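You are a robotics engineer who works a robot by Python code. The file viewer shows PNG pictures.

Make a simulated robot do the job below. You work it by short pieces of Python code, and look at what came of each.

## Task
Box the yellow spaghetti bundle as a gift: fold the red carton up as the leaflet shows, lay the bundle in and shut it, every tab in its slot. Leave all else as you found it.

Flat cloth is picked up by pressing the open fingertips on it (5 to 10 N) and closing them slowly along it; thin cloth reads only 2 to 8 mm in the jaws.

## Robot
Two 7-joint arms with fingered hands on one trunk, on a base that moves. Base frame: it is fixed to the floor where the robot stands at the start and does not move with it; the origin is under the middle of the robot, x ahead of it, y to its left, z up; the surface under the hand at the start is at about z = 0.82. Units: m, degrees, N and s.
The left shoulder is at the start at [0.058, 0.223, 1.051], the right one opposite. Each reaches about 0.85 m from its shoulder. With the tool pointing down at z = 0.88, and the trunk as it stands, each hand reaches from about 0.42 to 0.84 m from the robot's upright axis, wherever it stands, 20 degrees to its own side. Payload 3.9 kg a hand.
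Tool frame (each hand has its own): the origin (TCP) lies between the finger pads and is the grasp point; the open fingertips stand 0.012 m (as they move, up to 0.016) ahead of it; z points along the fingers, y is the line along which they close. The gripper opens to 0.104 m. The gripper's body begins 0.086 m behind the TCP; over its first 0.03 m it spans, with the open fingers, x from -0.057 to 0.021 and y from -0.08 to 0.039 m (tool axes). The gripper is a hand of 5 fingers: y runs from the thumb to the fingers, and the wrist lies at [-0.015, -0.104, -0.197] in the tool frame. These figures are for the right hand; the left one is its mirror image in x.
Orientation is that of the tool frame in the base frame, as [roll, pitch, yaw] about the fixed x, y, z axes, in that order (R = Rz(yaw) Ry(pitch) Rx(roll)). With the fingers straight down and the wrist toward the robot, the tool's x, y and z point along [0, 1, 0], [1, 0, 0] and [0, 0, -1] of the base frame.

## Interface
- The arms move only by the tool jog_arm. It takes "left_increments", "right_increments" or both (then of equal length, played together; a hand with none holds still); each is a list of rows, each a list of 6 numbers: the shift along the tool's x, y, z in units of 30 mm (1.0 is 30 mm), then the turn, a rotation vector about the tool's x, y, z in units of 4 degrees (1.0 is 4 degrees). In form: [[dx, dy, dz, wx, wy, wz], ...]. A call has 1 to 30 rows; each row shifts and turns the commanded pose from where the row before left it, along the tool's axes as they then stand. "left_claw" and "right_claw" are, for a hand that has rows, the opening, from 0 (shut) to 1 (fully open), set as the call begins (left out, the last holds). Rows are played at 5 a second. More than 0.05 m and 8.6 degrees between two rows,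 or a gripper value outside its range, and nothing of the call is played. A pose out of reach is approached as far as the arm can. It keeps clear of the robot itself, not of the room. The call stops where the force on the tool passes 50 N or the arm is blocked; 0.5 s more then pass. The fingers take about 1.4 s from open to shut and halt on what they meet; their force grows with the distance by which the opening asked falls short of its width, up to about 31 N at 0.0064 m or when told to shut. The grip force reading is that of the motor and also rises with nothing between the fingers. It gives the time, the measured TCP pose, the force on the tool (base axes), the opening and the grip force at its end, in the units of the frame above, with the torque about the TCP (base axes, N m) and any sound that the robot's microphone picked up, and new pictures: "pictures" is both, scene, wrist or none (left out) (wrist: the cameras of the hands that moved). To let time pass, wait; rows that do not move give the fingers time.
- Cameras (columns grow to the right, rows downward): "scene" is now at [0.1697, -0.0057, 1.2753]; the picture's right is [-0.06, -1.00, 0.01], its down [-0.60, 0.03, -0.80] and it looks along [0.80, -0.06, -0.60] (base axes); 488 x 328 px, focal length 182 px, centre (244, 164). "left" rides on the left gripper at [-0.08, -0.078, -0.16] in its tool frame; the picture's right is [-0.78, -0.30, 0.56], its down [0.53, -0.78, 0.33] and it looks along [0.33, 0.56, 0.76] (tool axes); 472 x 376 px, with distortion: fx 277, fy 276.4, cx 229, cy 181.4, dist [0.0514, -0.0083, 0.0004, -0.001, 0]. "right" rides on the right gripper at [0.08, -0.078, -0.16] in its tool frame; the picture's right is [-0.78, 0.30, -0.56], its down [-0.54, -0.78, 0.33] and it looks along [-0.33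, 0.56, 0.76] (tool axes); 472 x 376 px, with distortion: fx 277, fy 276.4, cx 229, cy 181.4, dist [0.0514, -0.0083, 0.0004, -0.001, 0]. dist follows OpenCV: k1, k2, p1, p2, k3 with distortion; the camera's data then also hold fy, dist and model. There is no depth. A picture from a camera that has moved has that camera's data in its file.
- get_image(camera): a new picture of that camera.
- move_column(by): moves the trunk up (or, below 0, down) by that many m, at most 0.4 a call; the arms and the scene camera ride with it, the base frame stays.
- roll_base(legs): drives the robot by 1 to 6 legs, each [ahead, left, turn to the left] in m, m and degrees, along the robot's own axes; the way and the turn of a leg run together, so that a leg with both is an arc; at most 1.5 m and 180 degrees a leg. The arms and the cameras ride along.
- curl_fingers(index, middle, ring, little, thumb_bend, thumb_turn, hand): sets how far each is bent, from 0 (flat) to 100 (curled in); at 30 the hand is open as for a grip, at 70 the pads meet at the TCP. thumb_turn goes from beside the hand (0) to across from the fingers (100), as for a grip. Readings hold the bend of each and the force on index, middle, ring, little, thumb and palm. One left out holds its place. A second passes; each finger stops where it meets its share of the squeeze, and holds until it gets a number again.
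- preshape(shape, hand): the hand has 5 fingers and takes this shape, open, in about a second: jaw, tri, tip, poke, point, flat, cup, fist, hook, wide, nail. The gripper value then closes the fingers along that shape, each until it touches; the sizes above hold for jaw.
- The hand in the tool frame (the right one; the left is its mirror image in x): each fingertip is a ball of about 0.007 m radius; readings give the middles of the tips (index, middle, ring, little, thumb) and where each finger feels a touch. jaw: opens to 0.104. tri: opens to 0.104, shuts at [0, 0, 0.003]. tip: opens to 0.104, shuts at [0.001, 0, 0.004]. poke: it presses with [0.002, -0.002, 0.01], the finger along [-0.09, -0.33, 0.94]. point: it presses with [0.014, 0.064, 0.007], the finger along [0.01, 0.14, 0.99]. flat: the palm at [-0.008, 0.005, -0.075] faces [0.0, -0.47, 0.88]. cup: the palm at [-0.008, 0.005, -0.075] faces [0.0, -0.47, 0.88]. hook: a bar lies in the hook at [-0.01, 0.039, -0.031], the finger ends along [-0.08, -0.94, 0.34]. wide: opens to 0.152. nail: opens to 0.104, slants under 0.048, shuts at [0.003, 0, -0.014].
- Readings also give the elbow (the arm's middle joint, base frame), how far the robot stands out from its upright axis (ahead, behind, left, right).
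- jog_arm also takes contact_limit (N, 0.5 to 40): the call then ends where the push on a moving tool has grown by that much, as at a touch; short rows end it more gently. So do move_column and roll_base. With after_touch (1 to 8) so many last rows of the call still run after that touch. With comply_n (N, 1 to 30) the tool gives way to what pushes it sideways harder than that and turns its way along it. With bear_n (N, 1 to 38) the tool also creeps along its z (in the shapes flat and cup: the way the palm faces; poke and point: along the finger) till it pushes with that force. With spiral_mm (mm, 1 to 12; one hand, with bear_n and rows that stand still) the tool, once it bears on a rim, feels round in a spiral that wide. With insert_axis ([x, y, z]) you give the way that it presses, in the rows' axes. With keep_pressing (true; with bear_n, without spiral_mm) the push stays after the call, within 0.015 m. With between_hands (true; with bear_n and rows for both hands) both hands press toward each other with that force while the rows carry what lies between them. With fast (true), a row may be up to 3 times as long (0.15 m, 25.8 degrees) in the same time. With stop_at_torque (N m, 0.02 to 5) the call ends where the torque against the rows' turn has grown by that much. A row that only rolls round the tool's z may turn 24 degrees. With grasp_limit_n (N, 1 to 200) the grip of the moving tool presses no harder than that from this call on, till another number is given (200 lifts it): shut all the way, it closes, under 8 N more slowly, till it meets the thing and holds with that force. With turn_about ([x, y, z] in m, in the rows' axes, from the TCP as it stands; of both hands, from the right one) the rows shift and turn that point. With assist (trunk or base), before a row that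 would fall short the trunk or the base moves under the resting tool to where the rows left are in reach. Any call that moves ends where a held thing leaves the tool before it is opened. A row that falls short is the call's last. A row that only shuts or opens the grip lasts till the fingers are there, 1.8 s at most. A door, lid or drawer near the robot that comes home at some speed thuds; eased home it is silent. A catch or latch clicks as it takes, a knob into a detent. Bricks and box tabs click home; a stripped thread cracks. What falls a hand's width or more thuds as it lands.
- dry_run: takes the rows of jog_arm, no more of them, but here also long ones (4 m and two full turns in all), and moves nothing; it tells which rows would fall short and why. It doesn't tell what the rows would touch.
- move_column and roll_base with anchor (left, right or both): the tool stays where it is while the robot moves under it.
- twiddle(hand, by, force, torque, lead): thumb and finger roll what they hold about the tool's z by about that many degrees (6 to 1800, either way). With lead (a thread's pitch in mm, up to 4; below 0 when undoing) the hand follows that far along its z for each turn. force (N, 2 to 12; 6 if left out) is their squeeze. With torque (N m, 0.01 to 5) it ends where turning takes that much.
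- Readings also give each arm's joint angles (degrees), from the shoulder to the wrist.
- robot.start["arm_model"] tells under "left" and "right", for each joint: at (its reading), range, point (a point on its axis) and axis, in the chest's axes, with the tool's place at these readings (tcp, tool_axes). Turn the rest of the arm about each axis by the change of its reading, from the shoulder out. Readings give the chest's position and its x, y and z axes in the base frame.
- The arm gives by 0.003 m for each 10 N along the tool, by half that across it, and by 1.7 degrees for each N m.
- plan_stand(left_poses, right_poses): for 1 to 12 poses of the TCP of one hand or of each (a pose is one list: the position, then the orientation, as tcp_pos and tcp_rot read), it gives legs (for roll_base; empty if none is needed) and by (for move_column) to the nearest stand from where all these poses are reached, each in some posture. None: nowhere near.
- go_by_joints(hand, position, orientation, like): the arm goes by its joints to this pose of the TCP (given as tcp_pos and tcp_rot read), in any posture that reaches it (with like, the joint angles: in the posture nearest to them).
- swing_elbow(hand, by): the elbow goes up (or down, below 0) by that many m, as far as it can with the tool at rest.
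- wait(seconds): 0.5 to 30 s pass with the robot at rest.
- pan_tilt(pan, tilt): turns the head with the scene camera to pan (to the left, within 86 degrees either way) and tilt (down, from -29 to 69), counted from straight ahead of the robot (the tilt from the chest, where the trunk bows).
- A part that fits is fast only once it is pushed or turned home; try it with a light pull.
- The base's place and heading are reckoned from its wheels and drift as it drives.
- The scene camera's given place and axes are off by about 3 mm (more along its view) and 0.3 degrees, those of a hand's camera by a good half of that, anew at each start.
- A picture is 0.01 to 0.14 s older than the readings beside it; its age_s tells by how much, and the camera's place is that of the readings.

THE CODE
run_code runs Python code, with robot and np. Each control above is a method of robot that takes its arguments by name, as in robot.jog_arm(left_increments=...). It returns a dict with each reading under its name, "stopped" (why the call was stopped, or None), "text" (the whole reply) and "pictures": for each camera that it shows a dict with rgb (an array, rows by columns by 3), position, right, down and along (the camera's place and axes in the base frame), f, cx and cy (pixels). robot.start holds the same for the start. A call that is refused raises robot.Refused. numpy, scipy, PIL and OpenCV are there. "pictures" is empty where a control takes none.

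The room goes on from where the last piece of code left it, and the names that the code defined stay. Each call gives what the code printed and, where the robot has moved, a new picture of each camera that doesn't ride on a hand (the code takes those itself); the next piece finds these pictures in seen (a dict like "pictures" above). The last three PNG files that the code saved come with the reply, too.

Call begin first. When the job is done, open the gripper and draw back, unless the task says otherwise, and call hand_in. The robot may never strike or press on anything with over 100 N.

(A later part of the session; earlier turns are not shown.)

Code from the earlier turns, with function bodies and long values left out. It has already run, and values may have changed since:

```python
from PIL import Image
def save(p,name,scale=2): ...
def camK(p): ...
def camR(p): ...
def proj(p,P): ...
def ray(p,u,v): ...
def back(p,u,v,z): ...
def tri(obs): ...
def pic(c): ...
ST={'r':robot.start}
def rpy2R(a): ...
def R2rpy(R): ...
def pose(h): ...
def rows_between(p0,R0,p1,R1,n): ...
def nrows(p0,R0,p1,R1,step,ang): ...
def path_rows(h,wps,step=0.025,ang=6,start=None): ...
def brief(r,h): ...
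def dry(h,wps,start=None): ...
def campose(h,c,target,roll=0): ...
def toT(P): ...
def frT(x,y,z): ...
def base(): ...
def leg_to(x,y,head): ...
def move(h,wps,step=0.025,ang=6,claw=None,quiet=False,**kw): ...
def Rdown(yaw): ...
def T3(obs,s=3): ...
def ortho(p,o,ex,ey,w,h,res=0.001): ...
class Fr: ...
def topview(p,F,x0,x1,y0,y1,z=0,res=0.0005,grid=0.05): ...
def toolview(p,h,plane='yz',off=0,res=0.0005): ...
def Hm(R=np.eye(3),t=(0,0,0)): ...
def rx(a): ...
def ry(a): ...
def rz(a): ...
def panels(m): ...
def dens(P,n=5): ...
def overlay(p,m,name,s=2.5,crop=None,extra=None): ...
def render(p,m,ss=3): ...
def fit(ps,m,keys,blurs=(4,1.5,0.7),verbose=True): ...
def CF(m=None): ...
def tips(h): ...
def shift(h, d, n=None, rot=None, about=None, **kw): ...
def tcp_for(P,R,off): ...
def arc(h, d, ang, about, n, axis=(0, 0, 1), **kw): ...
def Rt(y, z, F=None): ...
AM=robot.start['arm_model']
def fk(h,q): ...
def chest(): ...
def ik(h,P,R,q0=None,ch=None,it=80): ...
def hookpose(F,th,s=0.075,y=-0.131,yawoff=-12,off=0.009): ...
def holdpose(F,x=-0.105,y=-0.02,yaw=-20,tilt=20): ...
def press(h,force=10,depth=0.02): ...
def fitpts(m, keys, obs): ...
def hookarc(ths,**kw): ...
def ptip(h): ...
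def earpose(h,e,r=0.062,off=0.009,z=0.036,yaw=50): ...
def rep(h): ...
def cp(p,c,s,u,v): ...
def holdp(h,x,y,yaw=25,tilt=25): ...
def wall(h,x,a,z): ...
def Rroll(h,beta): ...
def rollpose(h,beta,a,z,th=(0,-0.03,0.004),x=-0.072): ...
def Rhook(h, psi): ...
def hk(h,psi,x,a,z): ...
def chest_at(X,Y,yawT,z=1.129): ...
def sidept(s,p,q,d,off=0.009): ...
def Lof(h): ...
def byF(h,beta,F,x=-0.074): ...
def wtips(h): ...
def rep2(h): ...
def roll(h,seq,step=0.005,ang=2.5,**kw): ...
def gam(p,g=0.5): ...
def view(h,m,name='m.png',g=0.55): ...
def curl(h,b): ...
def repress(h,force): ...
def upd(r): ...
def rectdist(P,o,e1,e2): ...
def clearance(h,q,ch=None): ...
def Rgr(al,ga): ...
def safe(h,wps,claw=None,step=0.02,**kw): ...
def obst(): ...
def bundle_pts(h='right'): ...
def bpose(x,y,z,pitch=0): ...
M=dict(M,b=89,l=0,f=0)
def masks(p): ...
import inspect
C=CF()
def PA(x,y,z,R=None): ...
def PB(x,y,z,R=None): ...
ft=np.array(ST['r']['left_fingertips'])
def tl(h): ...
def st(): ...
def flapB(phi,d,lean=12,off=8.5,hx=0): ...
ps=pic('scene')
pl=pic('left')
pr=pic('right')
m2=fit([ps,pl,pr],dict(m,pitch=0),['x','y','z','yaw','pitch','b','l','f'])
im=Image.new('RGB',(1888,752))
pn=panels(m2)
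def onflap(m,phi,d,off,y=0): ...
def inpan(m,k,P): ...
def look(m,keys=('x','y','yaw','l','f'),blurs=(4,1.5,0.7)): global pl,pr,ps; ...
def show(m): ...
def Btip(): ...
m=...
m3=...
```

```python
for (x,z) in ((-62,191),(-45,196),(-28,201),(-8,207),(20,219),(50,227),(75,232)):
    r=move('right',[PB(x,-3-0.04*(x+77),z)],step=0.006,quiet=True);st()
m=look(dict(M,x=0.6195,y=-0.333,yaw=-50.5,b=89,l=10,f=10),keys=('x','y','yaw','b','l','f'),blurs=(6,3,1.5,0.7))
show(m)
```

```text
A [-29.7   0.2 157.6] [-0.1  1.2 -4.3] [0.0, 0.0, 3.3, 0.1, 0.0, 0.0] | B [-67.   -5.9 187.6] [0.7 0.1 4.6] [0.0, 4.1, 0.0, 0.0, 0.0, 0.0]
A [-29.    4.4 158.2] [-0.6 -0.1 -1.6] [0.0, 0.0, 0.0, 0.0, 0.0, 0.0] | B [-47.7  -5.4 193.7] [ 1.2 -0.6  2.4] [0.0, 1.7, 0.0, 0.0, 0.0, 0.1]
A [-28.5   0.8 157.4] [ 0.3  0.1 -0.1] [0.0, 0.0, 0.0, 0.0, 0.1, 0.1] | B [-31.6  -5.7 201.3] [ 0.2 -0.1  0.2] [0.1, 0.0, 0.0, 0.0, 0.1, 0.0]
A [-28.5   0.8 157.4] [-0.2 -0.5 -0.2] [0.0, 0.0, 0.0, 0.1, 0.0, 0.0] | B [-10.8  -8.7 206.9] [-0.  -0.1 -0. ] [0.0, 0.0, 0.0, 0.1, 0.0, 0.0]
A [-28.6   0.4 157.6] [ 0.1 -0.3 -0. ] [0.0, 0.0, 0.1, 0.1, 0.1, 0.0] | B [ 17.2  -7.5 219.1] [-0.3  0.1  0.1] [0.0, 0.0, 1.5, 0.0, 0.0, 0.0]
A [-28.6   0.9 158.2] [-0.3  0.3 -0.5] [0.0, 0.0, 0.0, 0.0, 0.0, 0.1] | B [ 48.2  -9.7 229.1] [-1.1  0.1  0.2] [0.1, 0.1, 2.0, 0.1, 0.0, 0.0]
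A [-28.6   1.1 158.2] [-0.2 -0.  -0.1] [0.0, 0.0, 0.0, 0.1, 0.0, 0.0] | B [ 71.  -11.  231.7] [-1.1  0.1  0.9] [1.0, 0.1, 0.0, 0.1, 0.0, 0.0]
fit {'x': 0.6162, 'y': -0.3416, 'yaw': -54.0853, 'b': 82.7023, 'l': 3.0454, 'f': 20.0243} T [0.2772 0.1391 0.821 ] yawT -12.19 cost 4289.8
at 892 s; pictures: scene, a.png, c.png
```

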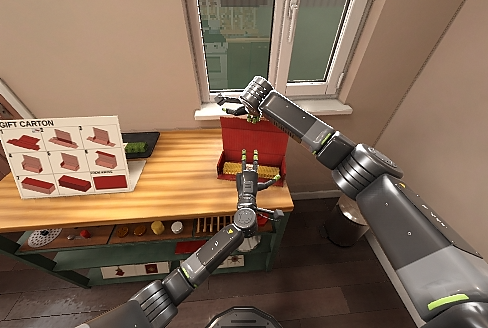

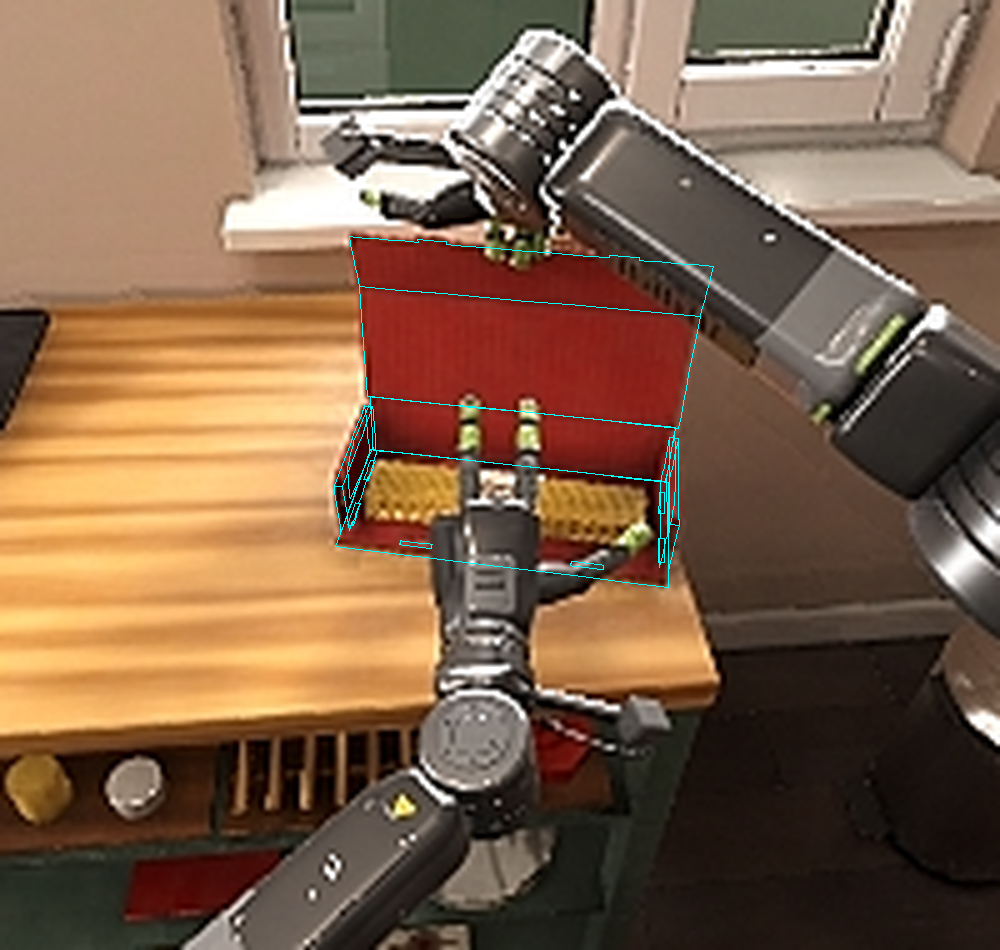

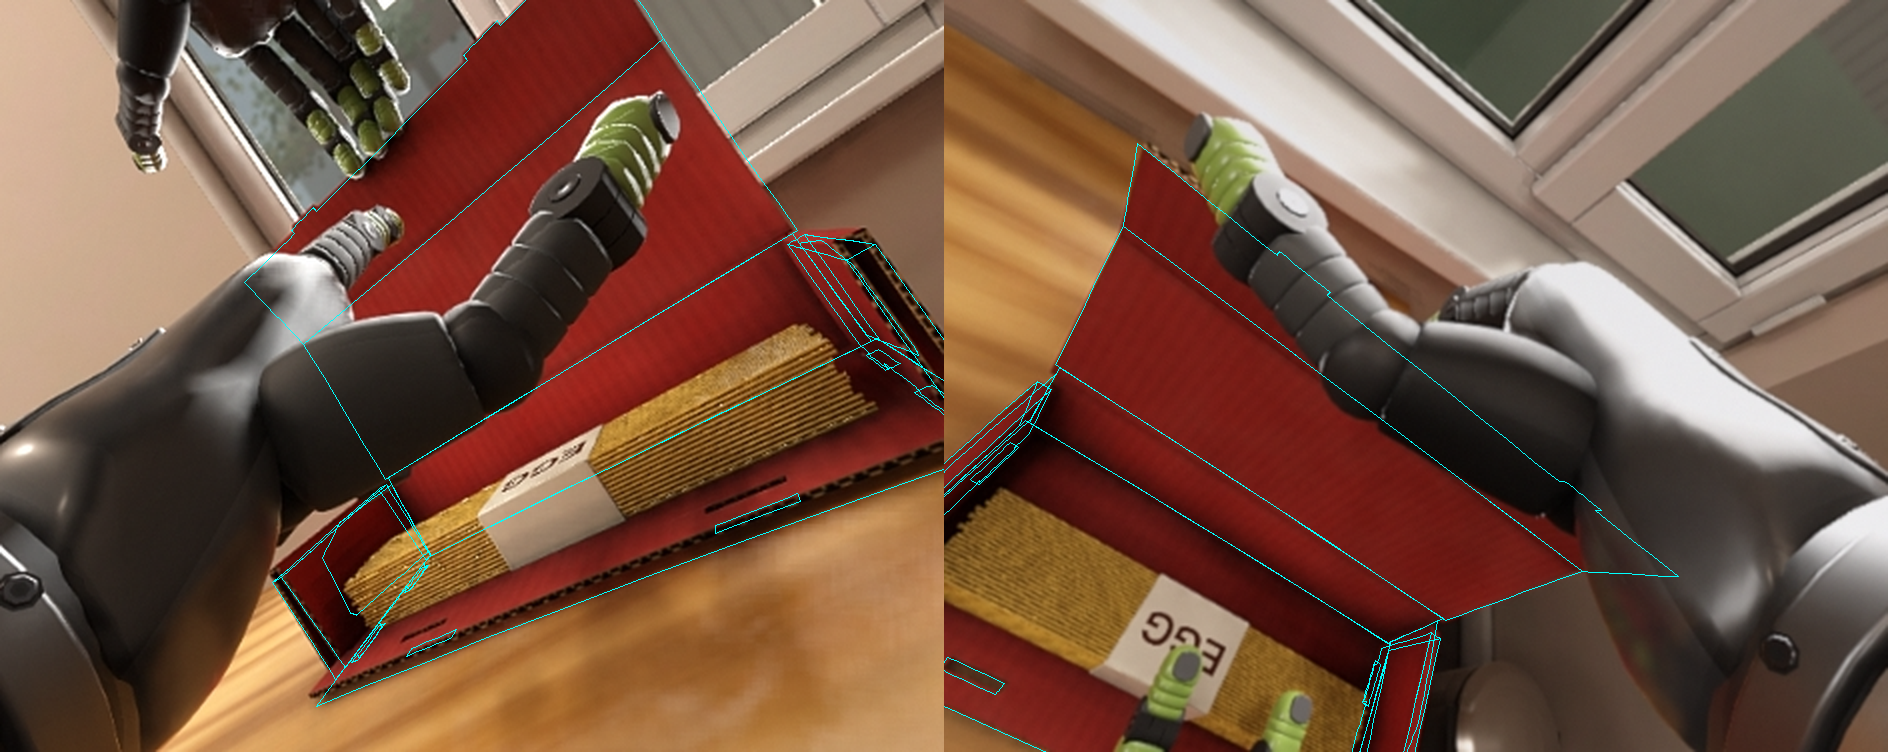

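```python
r=move('right',[PB(45,-10,229),PB(0,-8,229)],step=0.006,quiet=True);st()
r=move('right',[PB(-30,-8,290)],step=0.015,quiet=True);st()
m=look(dict(M,x=0.6162,y=-0.338,yaw=-53,b=89,l=8,f=15),keys=('x','y','yaw','b','l','f'),blurs=(6,3,1.5,0.7))
show(m)
overlay(pl,None,'b.png',s=3)
```

```text
A [-28.8   0.6 157.8] [-0.1  0.2  0.1] [0.0, 0.1, 0.0, 0.1, 0.0, 0.0] | B [ -1.7  -7.8 228.5] [-0.2 -0.3 -0.2] [0.0, 0.1, 0.1, 0.1, 0.0, 0.0]
A [-28.6   0.2 158. ] [ 0.   0.2 -0.2] [0.0, 0.0, 0.0, 0.1, 0.0, 0.1] | B [-33.1 -13.  291.2] [ 0.3 -0.1  0.1] [0.1, 0.0, 0.1, 0.0, 0.1, 0.0]
fit {'x': 0.6156, 'y': -0.341, 'yaw': -53.9795, 'b': 85.0372, 'l': 10.6915, 'f': 15.2306} T [0.2763 0.1391 0.821 ] yawT -12.08 cost 2779.8
at 898 s; pictures: scene, a.png, c.png, b.png
```

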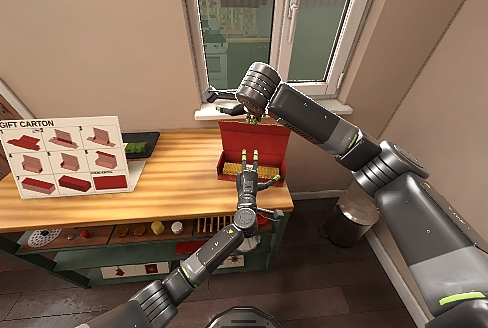

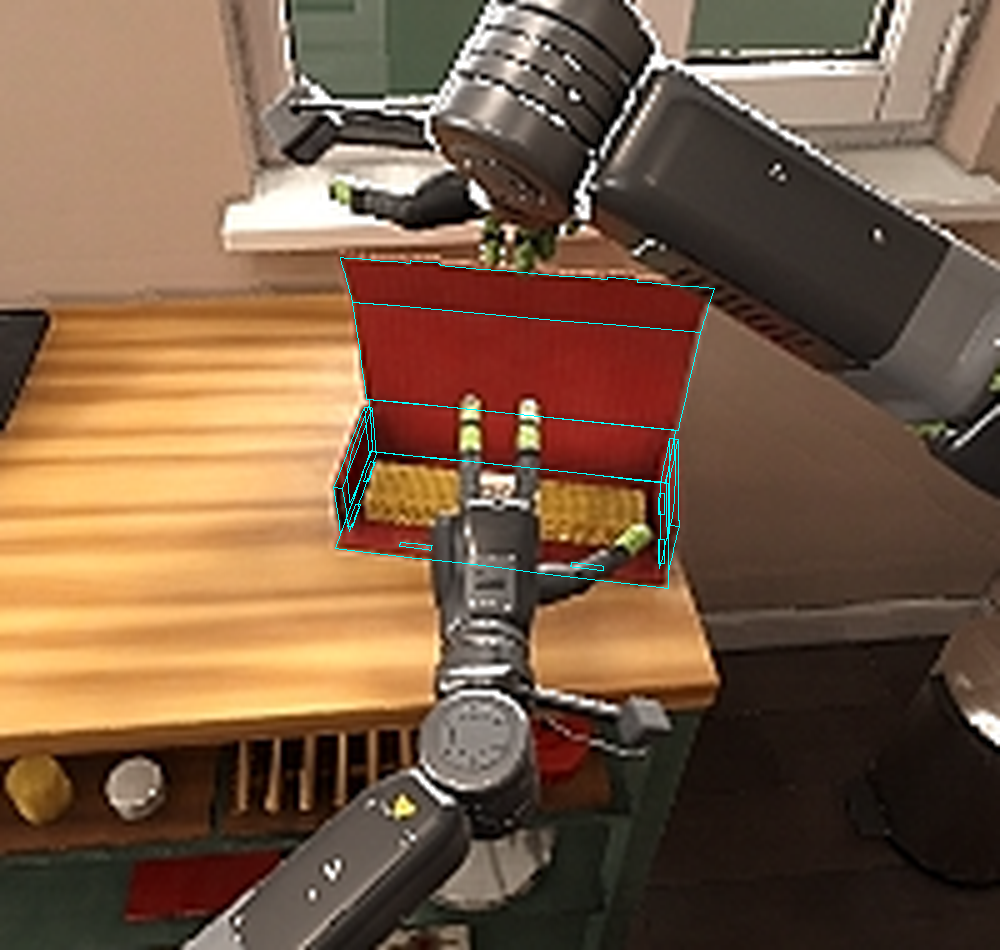

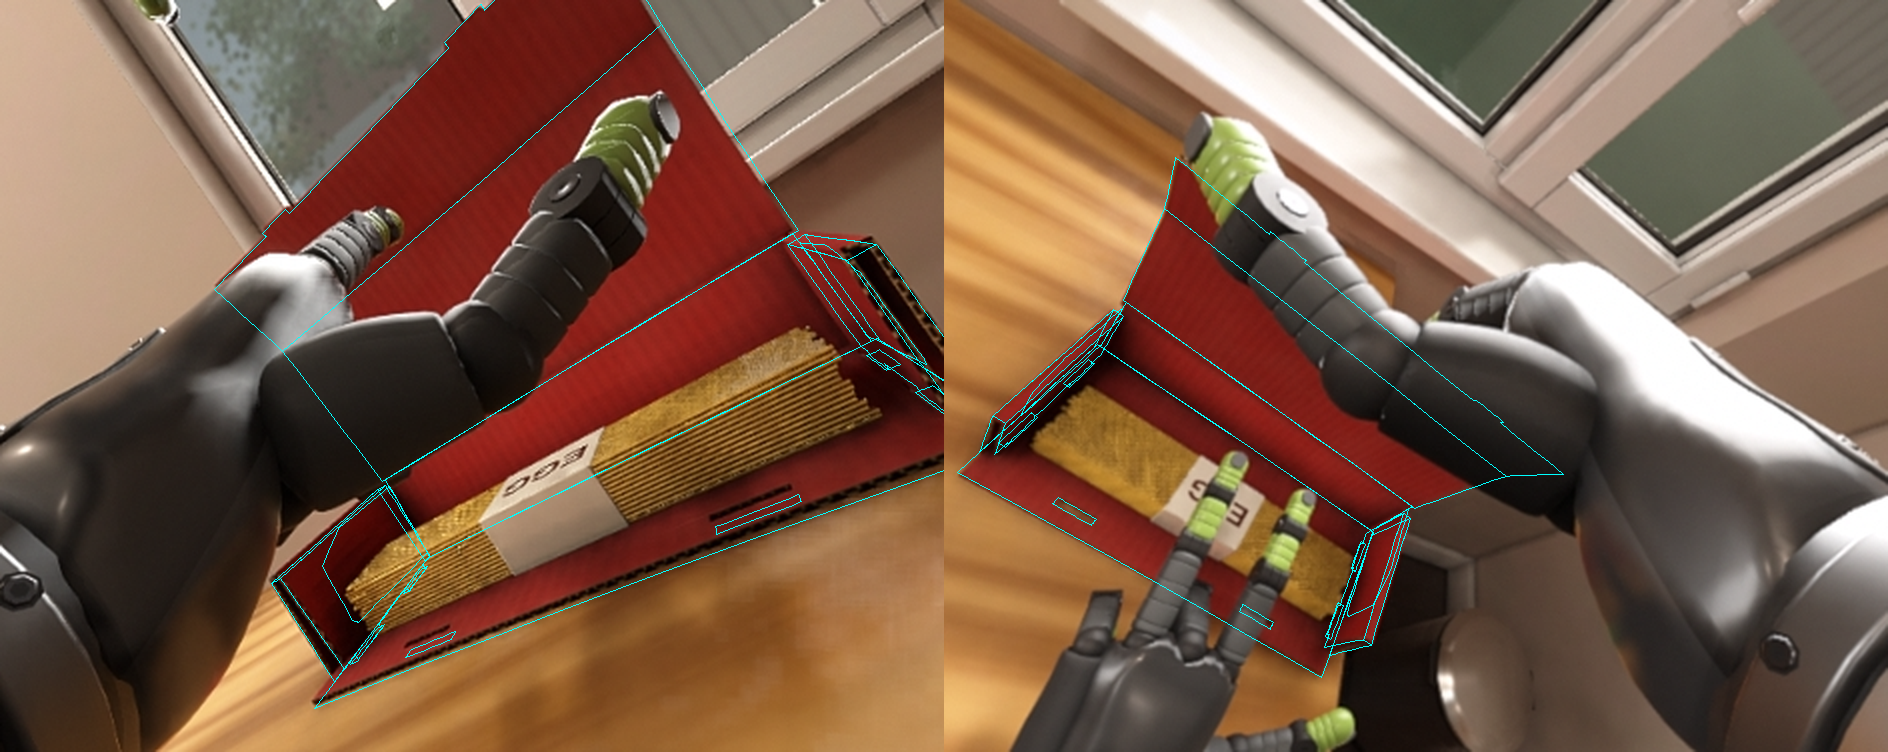

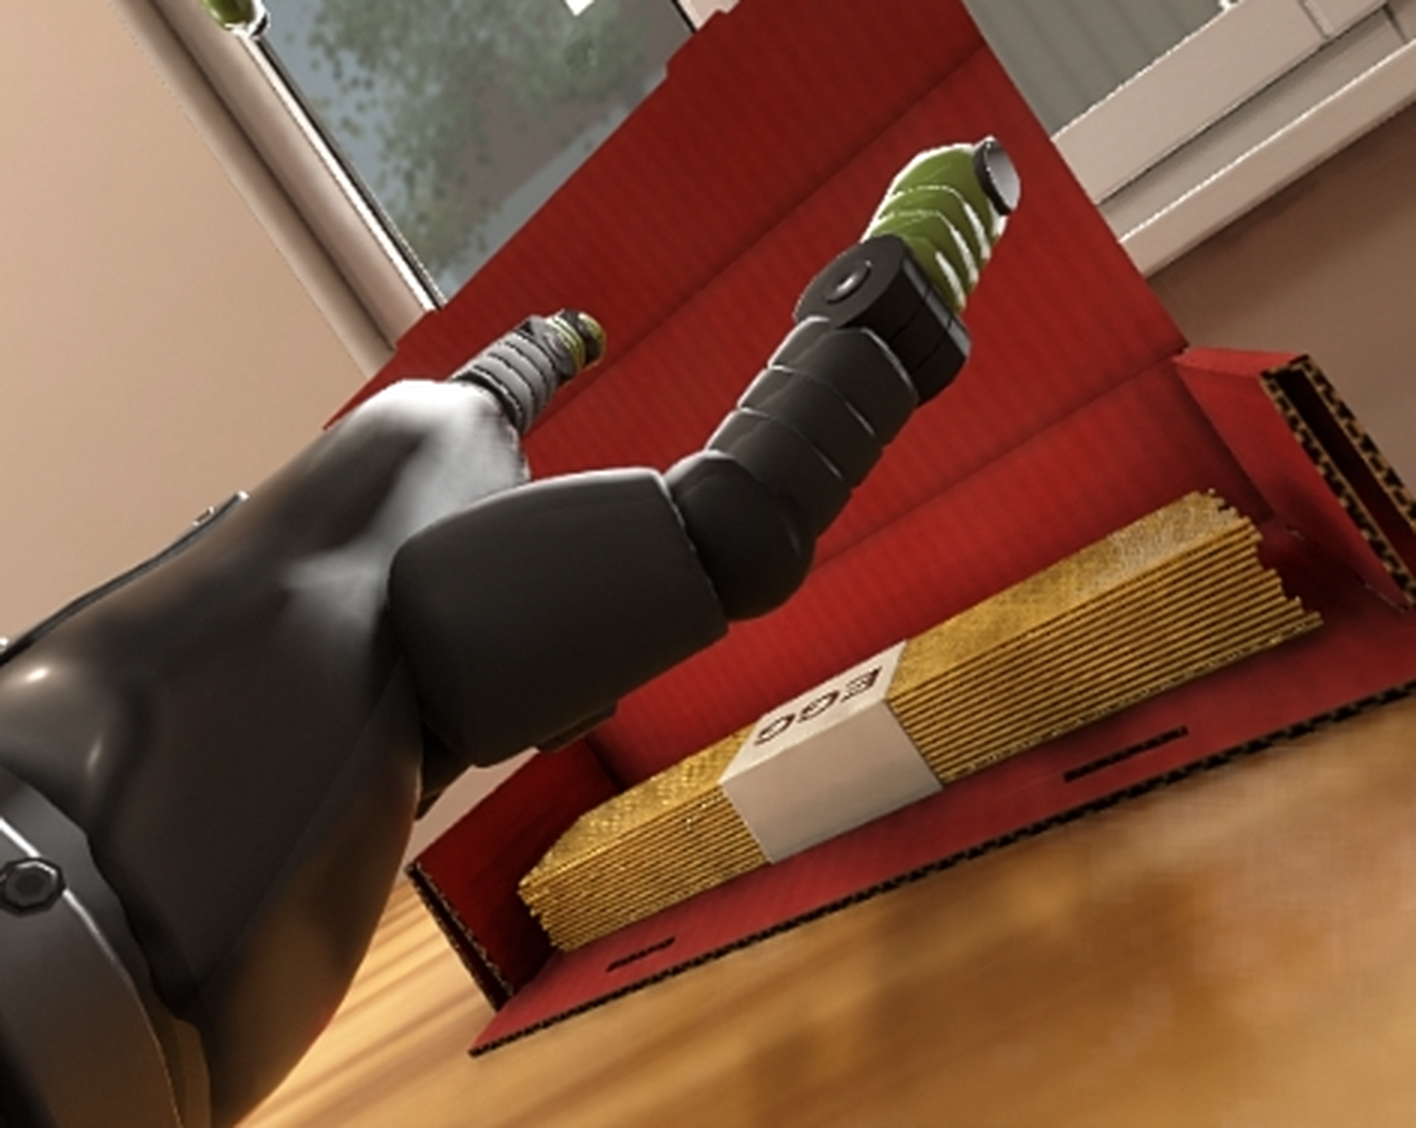

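```python
r=move('left',[PA(-120,20,175),PA(-140,120,200)],step=0.02)
M=dict(m,b=89,l=7);C=CF()
RP=Rt([1,0,0],[0,-1,0])
print(np.round(R2rpy(RP),1) if 'R2rpy' in globals() else '')
w1=(C.w(-0.13,0.27,0.20),RP);w2=(C.w(-0.01,0.21,0.145),RP);w3=(C.w(-0.01,0.113,0.145),RP)
print(dry('left',[w1,w2,w3]))
q=None
for w in (w1,w2,w3):
    q,e,el,mg=ik('left',*w,q0=q);print(np.round(q),round(e,4),toT(el).round(2),round(mg),clearance('left',q))
print(AM['left']['range'])
m=look(M,keys=('x','y','yaw','b','l','f'))
show(m)
```

```text
left t=900.4 pos=[0.5372, -0.0674, 0.9287] rot=[124.9, -0.1, 42.3] F=[0.6, 0.0, 0.3] gap=0.11 ff=[0.0, 0.1, 0.1, 0.0, 0.0, 0.1] stop=None
solution.py:74: UserWarning: Gimbal lock detected. Setting third angle to zero since it is not possible to uniquely determine all angles.
[144.  90.   0.]
left hand would fall short: row 6, 7, 8 (row 6: the arm is stretched; short by 0.061 m and 0.0 degrees; the last pose is in reach with the trunk moved by -0.2 m; with assist the robot looks for a place from which the rows are in reach)
left fingertips at the last pose, as now bent (base frame): [[0.778, -0.331, 0.977], [0.744, -0.228, 0.955], [0.779, -0.333, 0.933], [0.75, -0.22, 0.929], [0.763, -0.238, 1.058]]
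[ 73.  32. -95.  23.  14.  74. 159.] 0.0 [-0.13  0.59  1.11] 13 {'leaf': (0.027, 'hand'), 'lid': (0.207, 'hand'), 'table': (0.117, 'wrist')}
[ 75.  12. -86.   3.   3.  94. 165.] 0.2006 [-0.1   0.48  1.11] 1 {'leaf': (0.073, 'fore'), 'lid': (0.079, 'hand'), 'table': (0.142, 'wrist')}
[ 74.  12. -79.   3.  -5.  94. 157.] 0.1899 [-0.1   0.48  1.11] 1 {'leaf': (0.071, 'wrist'), 'lid': (0.081, 'hand'), 'table': (0.134, 'wrist')}
[[-66.0, 170.0], [-23.0, 147.0], [-147.0, 147.0], [2.0, 144.0], [-164.0, 164.0], [-115.0, 115.0], [-172.0, 172.0]]
fit {'x': 0.6149, 'y': -0.3424, 'yaw': -53.6117, 'b': 87.8637, 'l': 5.6164, 'f': 18.5809} T [0.2768 0.1377 0.821 ] yawT -11.71 cost 388.5
at 900 s; pictures: scene, a.png, c.png
```

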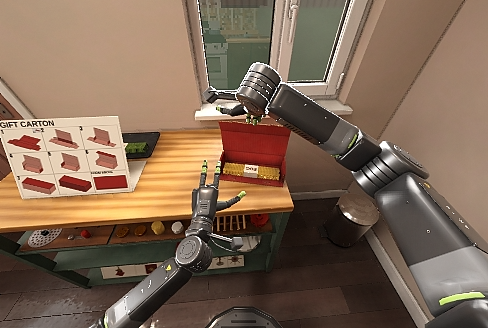

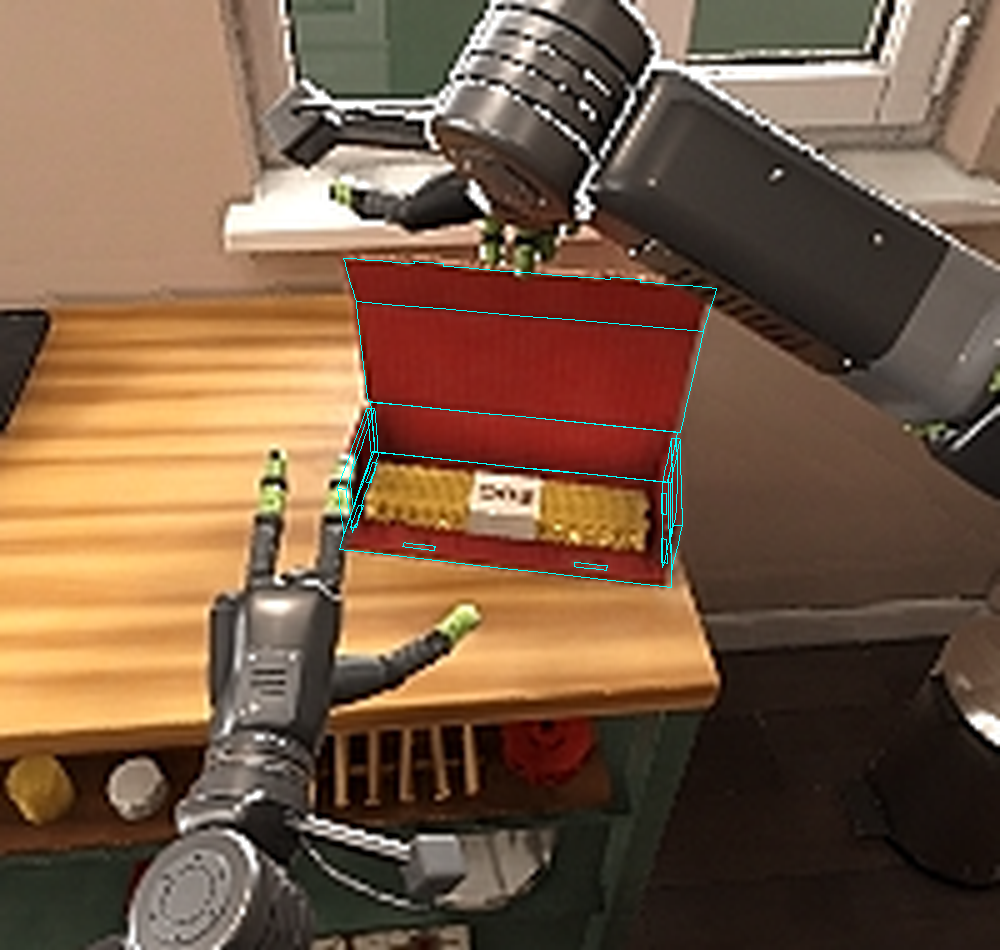

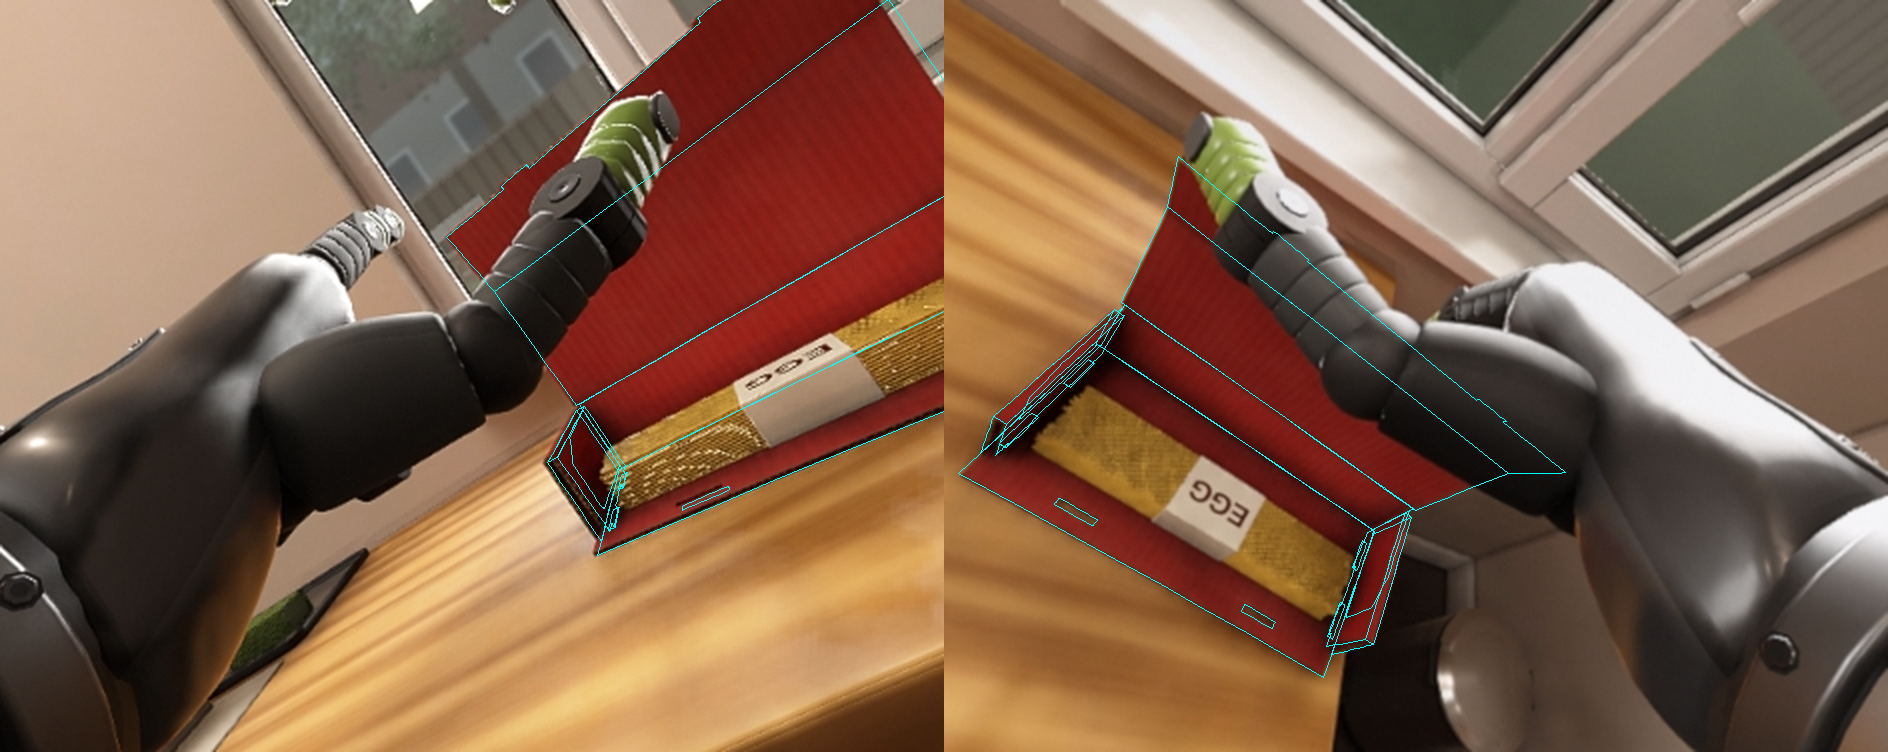

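```python
M=dict(m,b=89,l=4.5);C=CF()
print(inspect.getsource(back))
for u,v in ((1153,520),(1227,561),(1033,447),(1327,620)):
    P=back(pr,((u-944)/2,v/2),0.8225);print((C.l(P)*1000).round(1))
r=safe('left',[(np.array([0.58,0.02,1.0]),Rdown(-60)@rx(-45)),(np.array([0.60,0.09,1.03]),Rdown(-72.8)@rx(-35))])
RB=Rdown(C.yaw)@rx(-20)
ft=np.array(ST['r']['right_fingertips']);print(ft);offB=ft[:3].mean(0)
print(dry('right',[PB(-125,20,260),PB(-118,20,60),PB(-118,20,8)]))
```

```text
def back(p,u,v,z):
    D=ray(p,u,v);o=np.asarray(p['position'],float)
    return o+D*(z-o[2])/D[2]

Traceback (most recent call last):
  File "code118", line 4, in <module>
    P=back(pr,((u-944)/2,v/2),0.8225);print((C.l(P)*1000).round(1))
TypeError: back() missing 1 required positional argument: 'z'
at 900 s; pictures: none, as the robot has not moved
```

```python
for u,v in ((1153,520),(1227,561),(1033,447),(1327,620)):
    P=back(pr,(u-944)/2,v/2,0.8225);print((C.l(P)*1000).round(1))
r=safe('left',[(np.array([0.58,0.02,1.0]),Rdown(-60)@rx(-45)),(np.array([0.60,0.09,1.03]),Rdown(-72.8)@rx(-35))])
RB=Rdown(C.yaw)@rx(-20)
ft=np.array(ST['r']['right_fingertips']);print(ft);offB=ft[:3].mean(0)
print(dry('right',[PB(-125,20,260),PB(-118,20,60),PB(-118,20,8)]))
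```

```text
[-94.3  30.5   1.5]
[-92.5 -32.5   1.5]
[-92.7 123.7   1.5]
[ -91.4 -128.7    1.5]
T [0.0098 0.3835 1.0009] el [-0.35  0.71  1.02] F [-0.3, 0.2, 0.4] [0.0, 0.0, 0.1, 0.0, 0.0, 0.1] {'leaf': (0.322, 'hand'), 'lid': (0.318, 'hand'), 'table': (0.219, 'hand')} None
T [-0.0223  0.45    1.0283] el [-0.38  0.77  1.24] F [0.8, -1.3, -1.0] [0.0, 0.0, 0.0, 0.0, 0.0, 0.0] {'leaf': (0.309, 'hand'), 'lid': (0.364, 'hand'), 'table': (0.259, 'hand')} None
[[ 0.0063  0.04    0.0042]
 [-0.0142  0.0311  0.004 ]
 [-0.0277  0.0409 -0.001 ]
 [-0.0426  0.0478 -0.0155]
 [ 0.0934  0.0111 -0.0664]]
every row is in reach
right fingertips at the last pose, as now bent (base frame): [[0.579, -0.227, 0.829], [0.557, -0.231, 0.825], [0.55, -0.246, 0.833], [0.54, -0.257, 0.849], [0.617, -0.134, 0.885]]
at 904 s; pictures: scene
```

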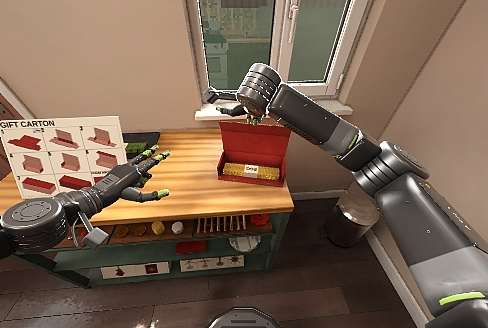

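```python
for i in range(2): r=upd(robot.curl_fingers(index=44,middle=44,ring=44,little=30,hand='right'))
ft=np.array(ST['r']['right_fingertips']);print(ft);offB=ft[:3].mean(0)
RB=Rdown(C.yaw)@rx(-18)@ry(-4)
print((C.R.T@RB@(ft-offB).T).T.round(4))
r=move('right',[PB(-135,20,280),PB(-125,20,120),PB(-116,20,28)],step=0.02);st()
print(tl('right'))
m=look(M,keys=('x','y','yaw'));show(m)
```

```text
[[ 0.0062  0.0412  0.0041]
 [-0.0109  0.0413  0.0037]
 [-0.0276  0.0408 -0.0001]
 [-0.0444  0.0581 -0.0186]
 [ 0.0934  0.0111 -0.0664]]
[[ 0.0009  0.0168 -0.0025]
 [ 0.0005 -0.0002 -0.001 ]
 [-0.0015 -0.0166  0.0036]
 [ 0.0089 -0.0321  0.0276]
 [-0.0475  0.1087  0.0493]]
right t=910.6 pos=[0.5505, -0.1979, 0.8394] rot=[161.9, 3.4, 35.4] F=[0.2, -0.2, 0.6] gap=0.101 ff=[0.0, 0.1, 0.1, 0.0, 0.0, 0.1] stop=None
A [-291.1  233.   282.2] [-0.1  0.3 -0.2] [0.0, 0.1, 0.0, 0.0, 0.1, 0.1] | B [-115.    22.8   29.8] [0.1 0.3 0. ] [0.0, 0.0, 0.0, 0.0, 0.1, 0.0]
[[-114.2   39.7   27.4]
 [-114.5   22.6   28.8]
 [-116.4    6.2   33.2]
 [-106.1   -9.4   57.1]
 [-163.3  130.9   79.7]]
fit {'x': 0.6174, 'y': -0.3428, 'yaw': -53.0303} T [0.2789 0.139  0.821 ] yawT -11.13 cost 674.5
at 911 s; pictures: scene, a.png, c.png
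```

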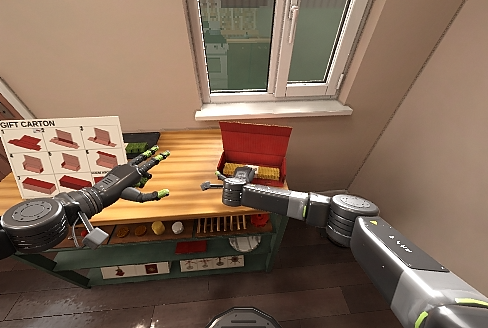

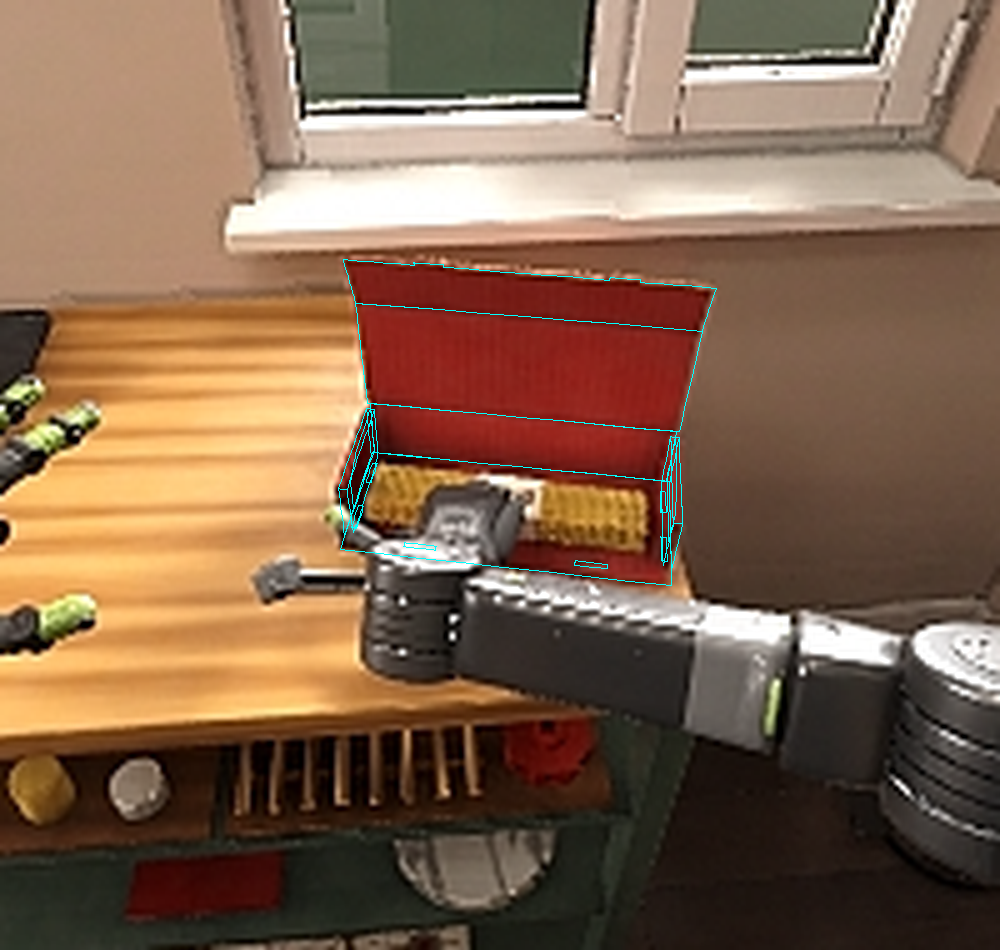

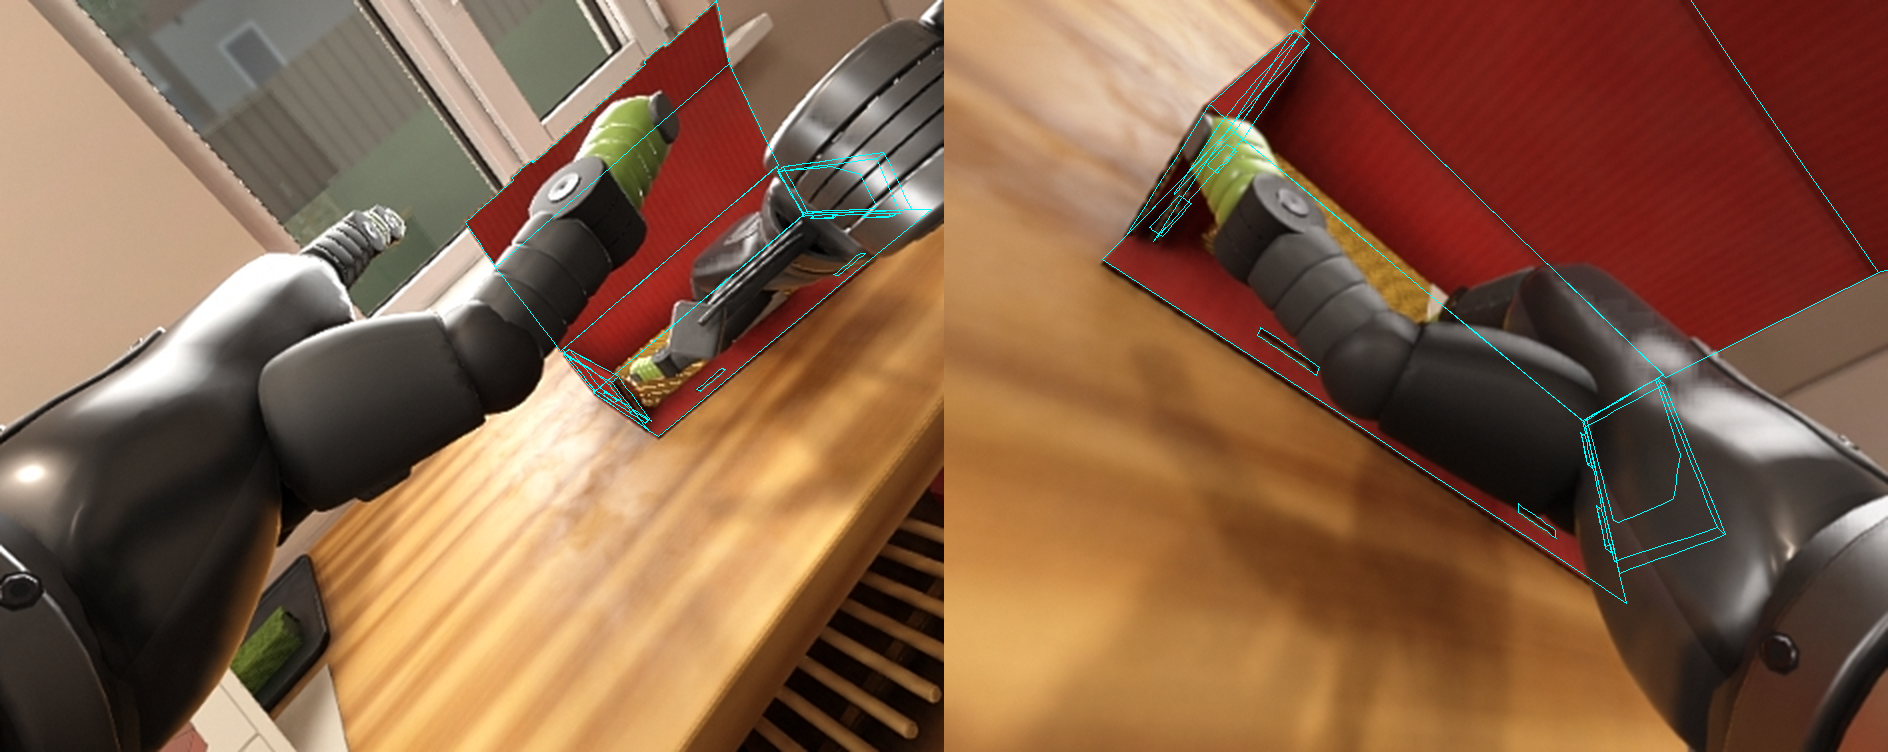

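```python
M=dict(m);C=CF()
RB=Rdown(C.yaw)@rx(-18)@ry(6)
r=move('right',[PB(-115,18,22)],step=0.02);print(tl('right')[:3])
r=press('right',9,depth=0.024);st()
cp=tips('right')[:3].mean(0);lc=C.l(cp)
Mt=dict(M);Pt=frT(0.185,0.18,0.821);Mt.update(x=Pt[0],y=Pt[1],yaw=-41.9-3)
goal=Pt+rz(Mt['yaw'])@lc;d=goal-cp;d[2]=0;print(toT(cp),toT(goal))
r=arc('right',d*0.5,(Mt['yaw']-M['yaw'])*0.6,cp,10);st()
m=look(dict(M,x=(M['x']+Mt['x'])/2,y=(M['y']+Mt['y'])/2,yaw=(M['yaw']+Mt['yaw'])/2),keys=('x','y','yaw'),blurs=(8,4,1.5,0.7));show(m)
```

```text
right t=912.0 pos=[0.5462, -0.2012, 0.835] rot=[162.2, -5.4, 38.7] F=[-0.2, -0.1, 0.4] gap=0.101 ff=[0.0, 0.0, 0.0, 0.0, 0.1, 0.0] stop=None
[[-115.7   34.8   23.2]
 [-115.2   17.7   22. ]
 [-116.3    0.7   23.9]]
right t=914.2 pos=[0.5456, -0.2025, 0.8245] rot=[161.9, -5.4, 38.8] F=[0.1, 0.2, 2.7] gap=0.101 ff=[0.1, 2.6, 0.0, 0.1, 0.0, 0.0] stop=stopped in row 8 (right hand): the force on the tool changed by as much as was asked; the commanded pose now lies on the row's line, as far along as the tool got
right t=915.3 pos=[0.5457, -0.2015, 0.8249] rot=[161.3, -5.4, 38.9] F=[-1.5, 1.3, 8.2] gap=0.101 ff=[0.0, 7.7, 0.0, 0.1, 0.1, 0.0] stop=None
A [-290.2  234.   283.4] [-0.1  0.3 -0.4] [0.0, 0.1, 0.1, 0.0, 0.1, 0.0] | B [-116.7   16.6    9.8] [-0.7 -0.9  4.2] [0.2, 1.0, 0.0, 0.1, 0.1, 0.1]
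[0.1676 0.1778 0.8308] [0.0693 0.2026 0.8308]
right t=918.5 pos=[0.5141, -0.1601, 0.8201] rot=[162.1, -5.3, 43.7] F=[-0.7, 0.2, 1.7] gap=0.101 ff=[0.0, 0.3, 0.0, 0.1, 0.1, 0.0] stop=None
A [-290.6  234.4  282.8] [-0.1 -0.  -0.3] [0.0, 0.1, 0.0, 0.0, 0.0, 0.0] | B [-166.9   20.6    8.5] [-0.  -0.   0.3] [0.0, 0.3, 0.0, 0.0, 0.0, 0.1]
fit {'x': 0.6083, 'y': -0.3303, 'yaw': -53.749} T [0.2638 0.1422 0.821 ] yawT -11.85 cost 589.5
at 919 s; pictures: scene, a.png, c.png
```

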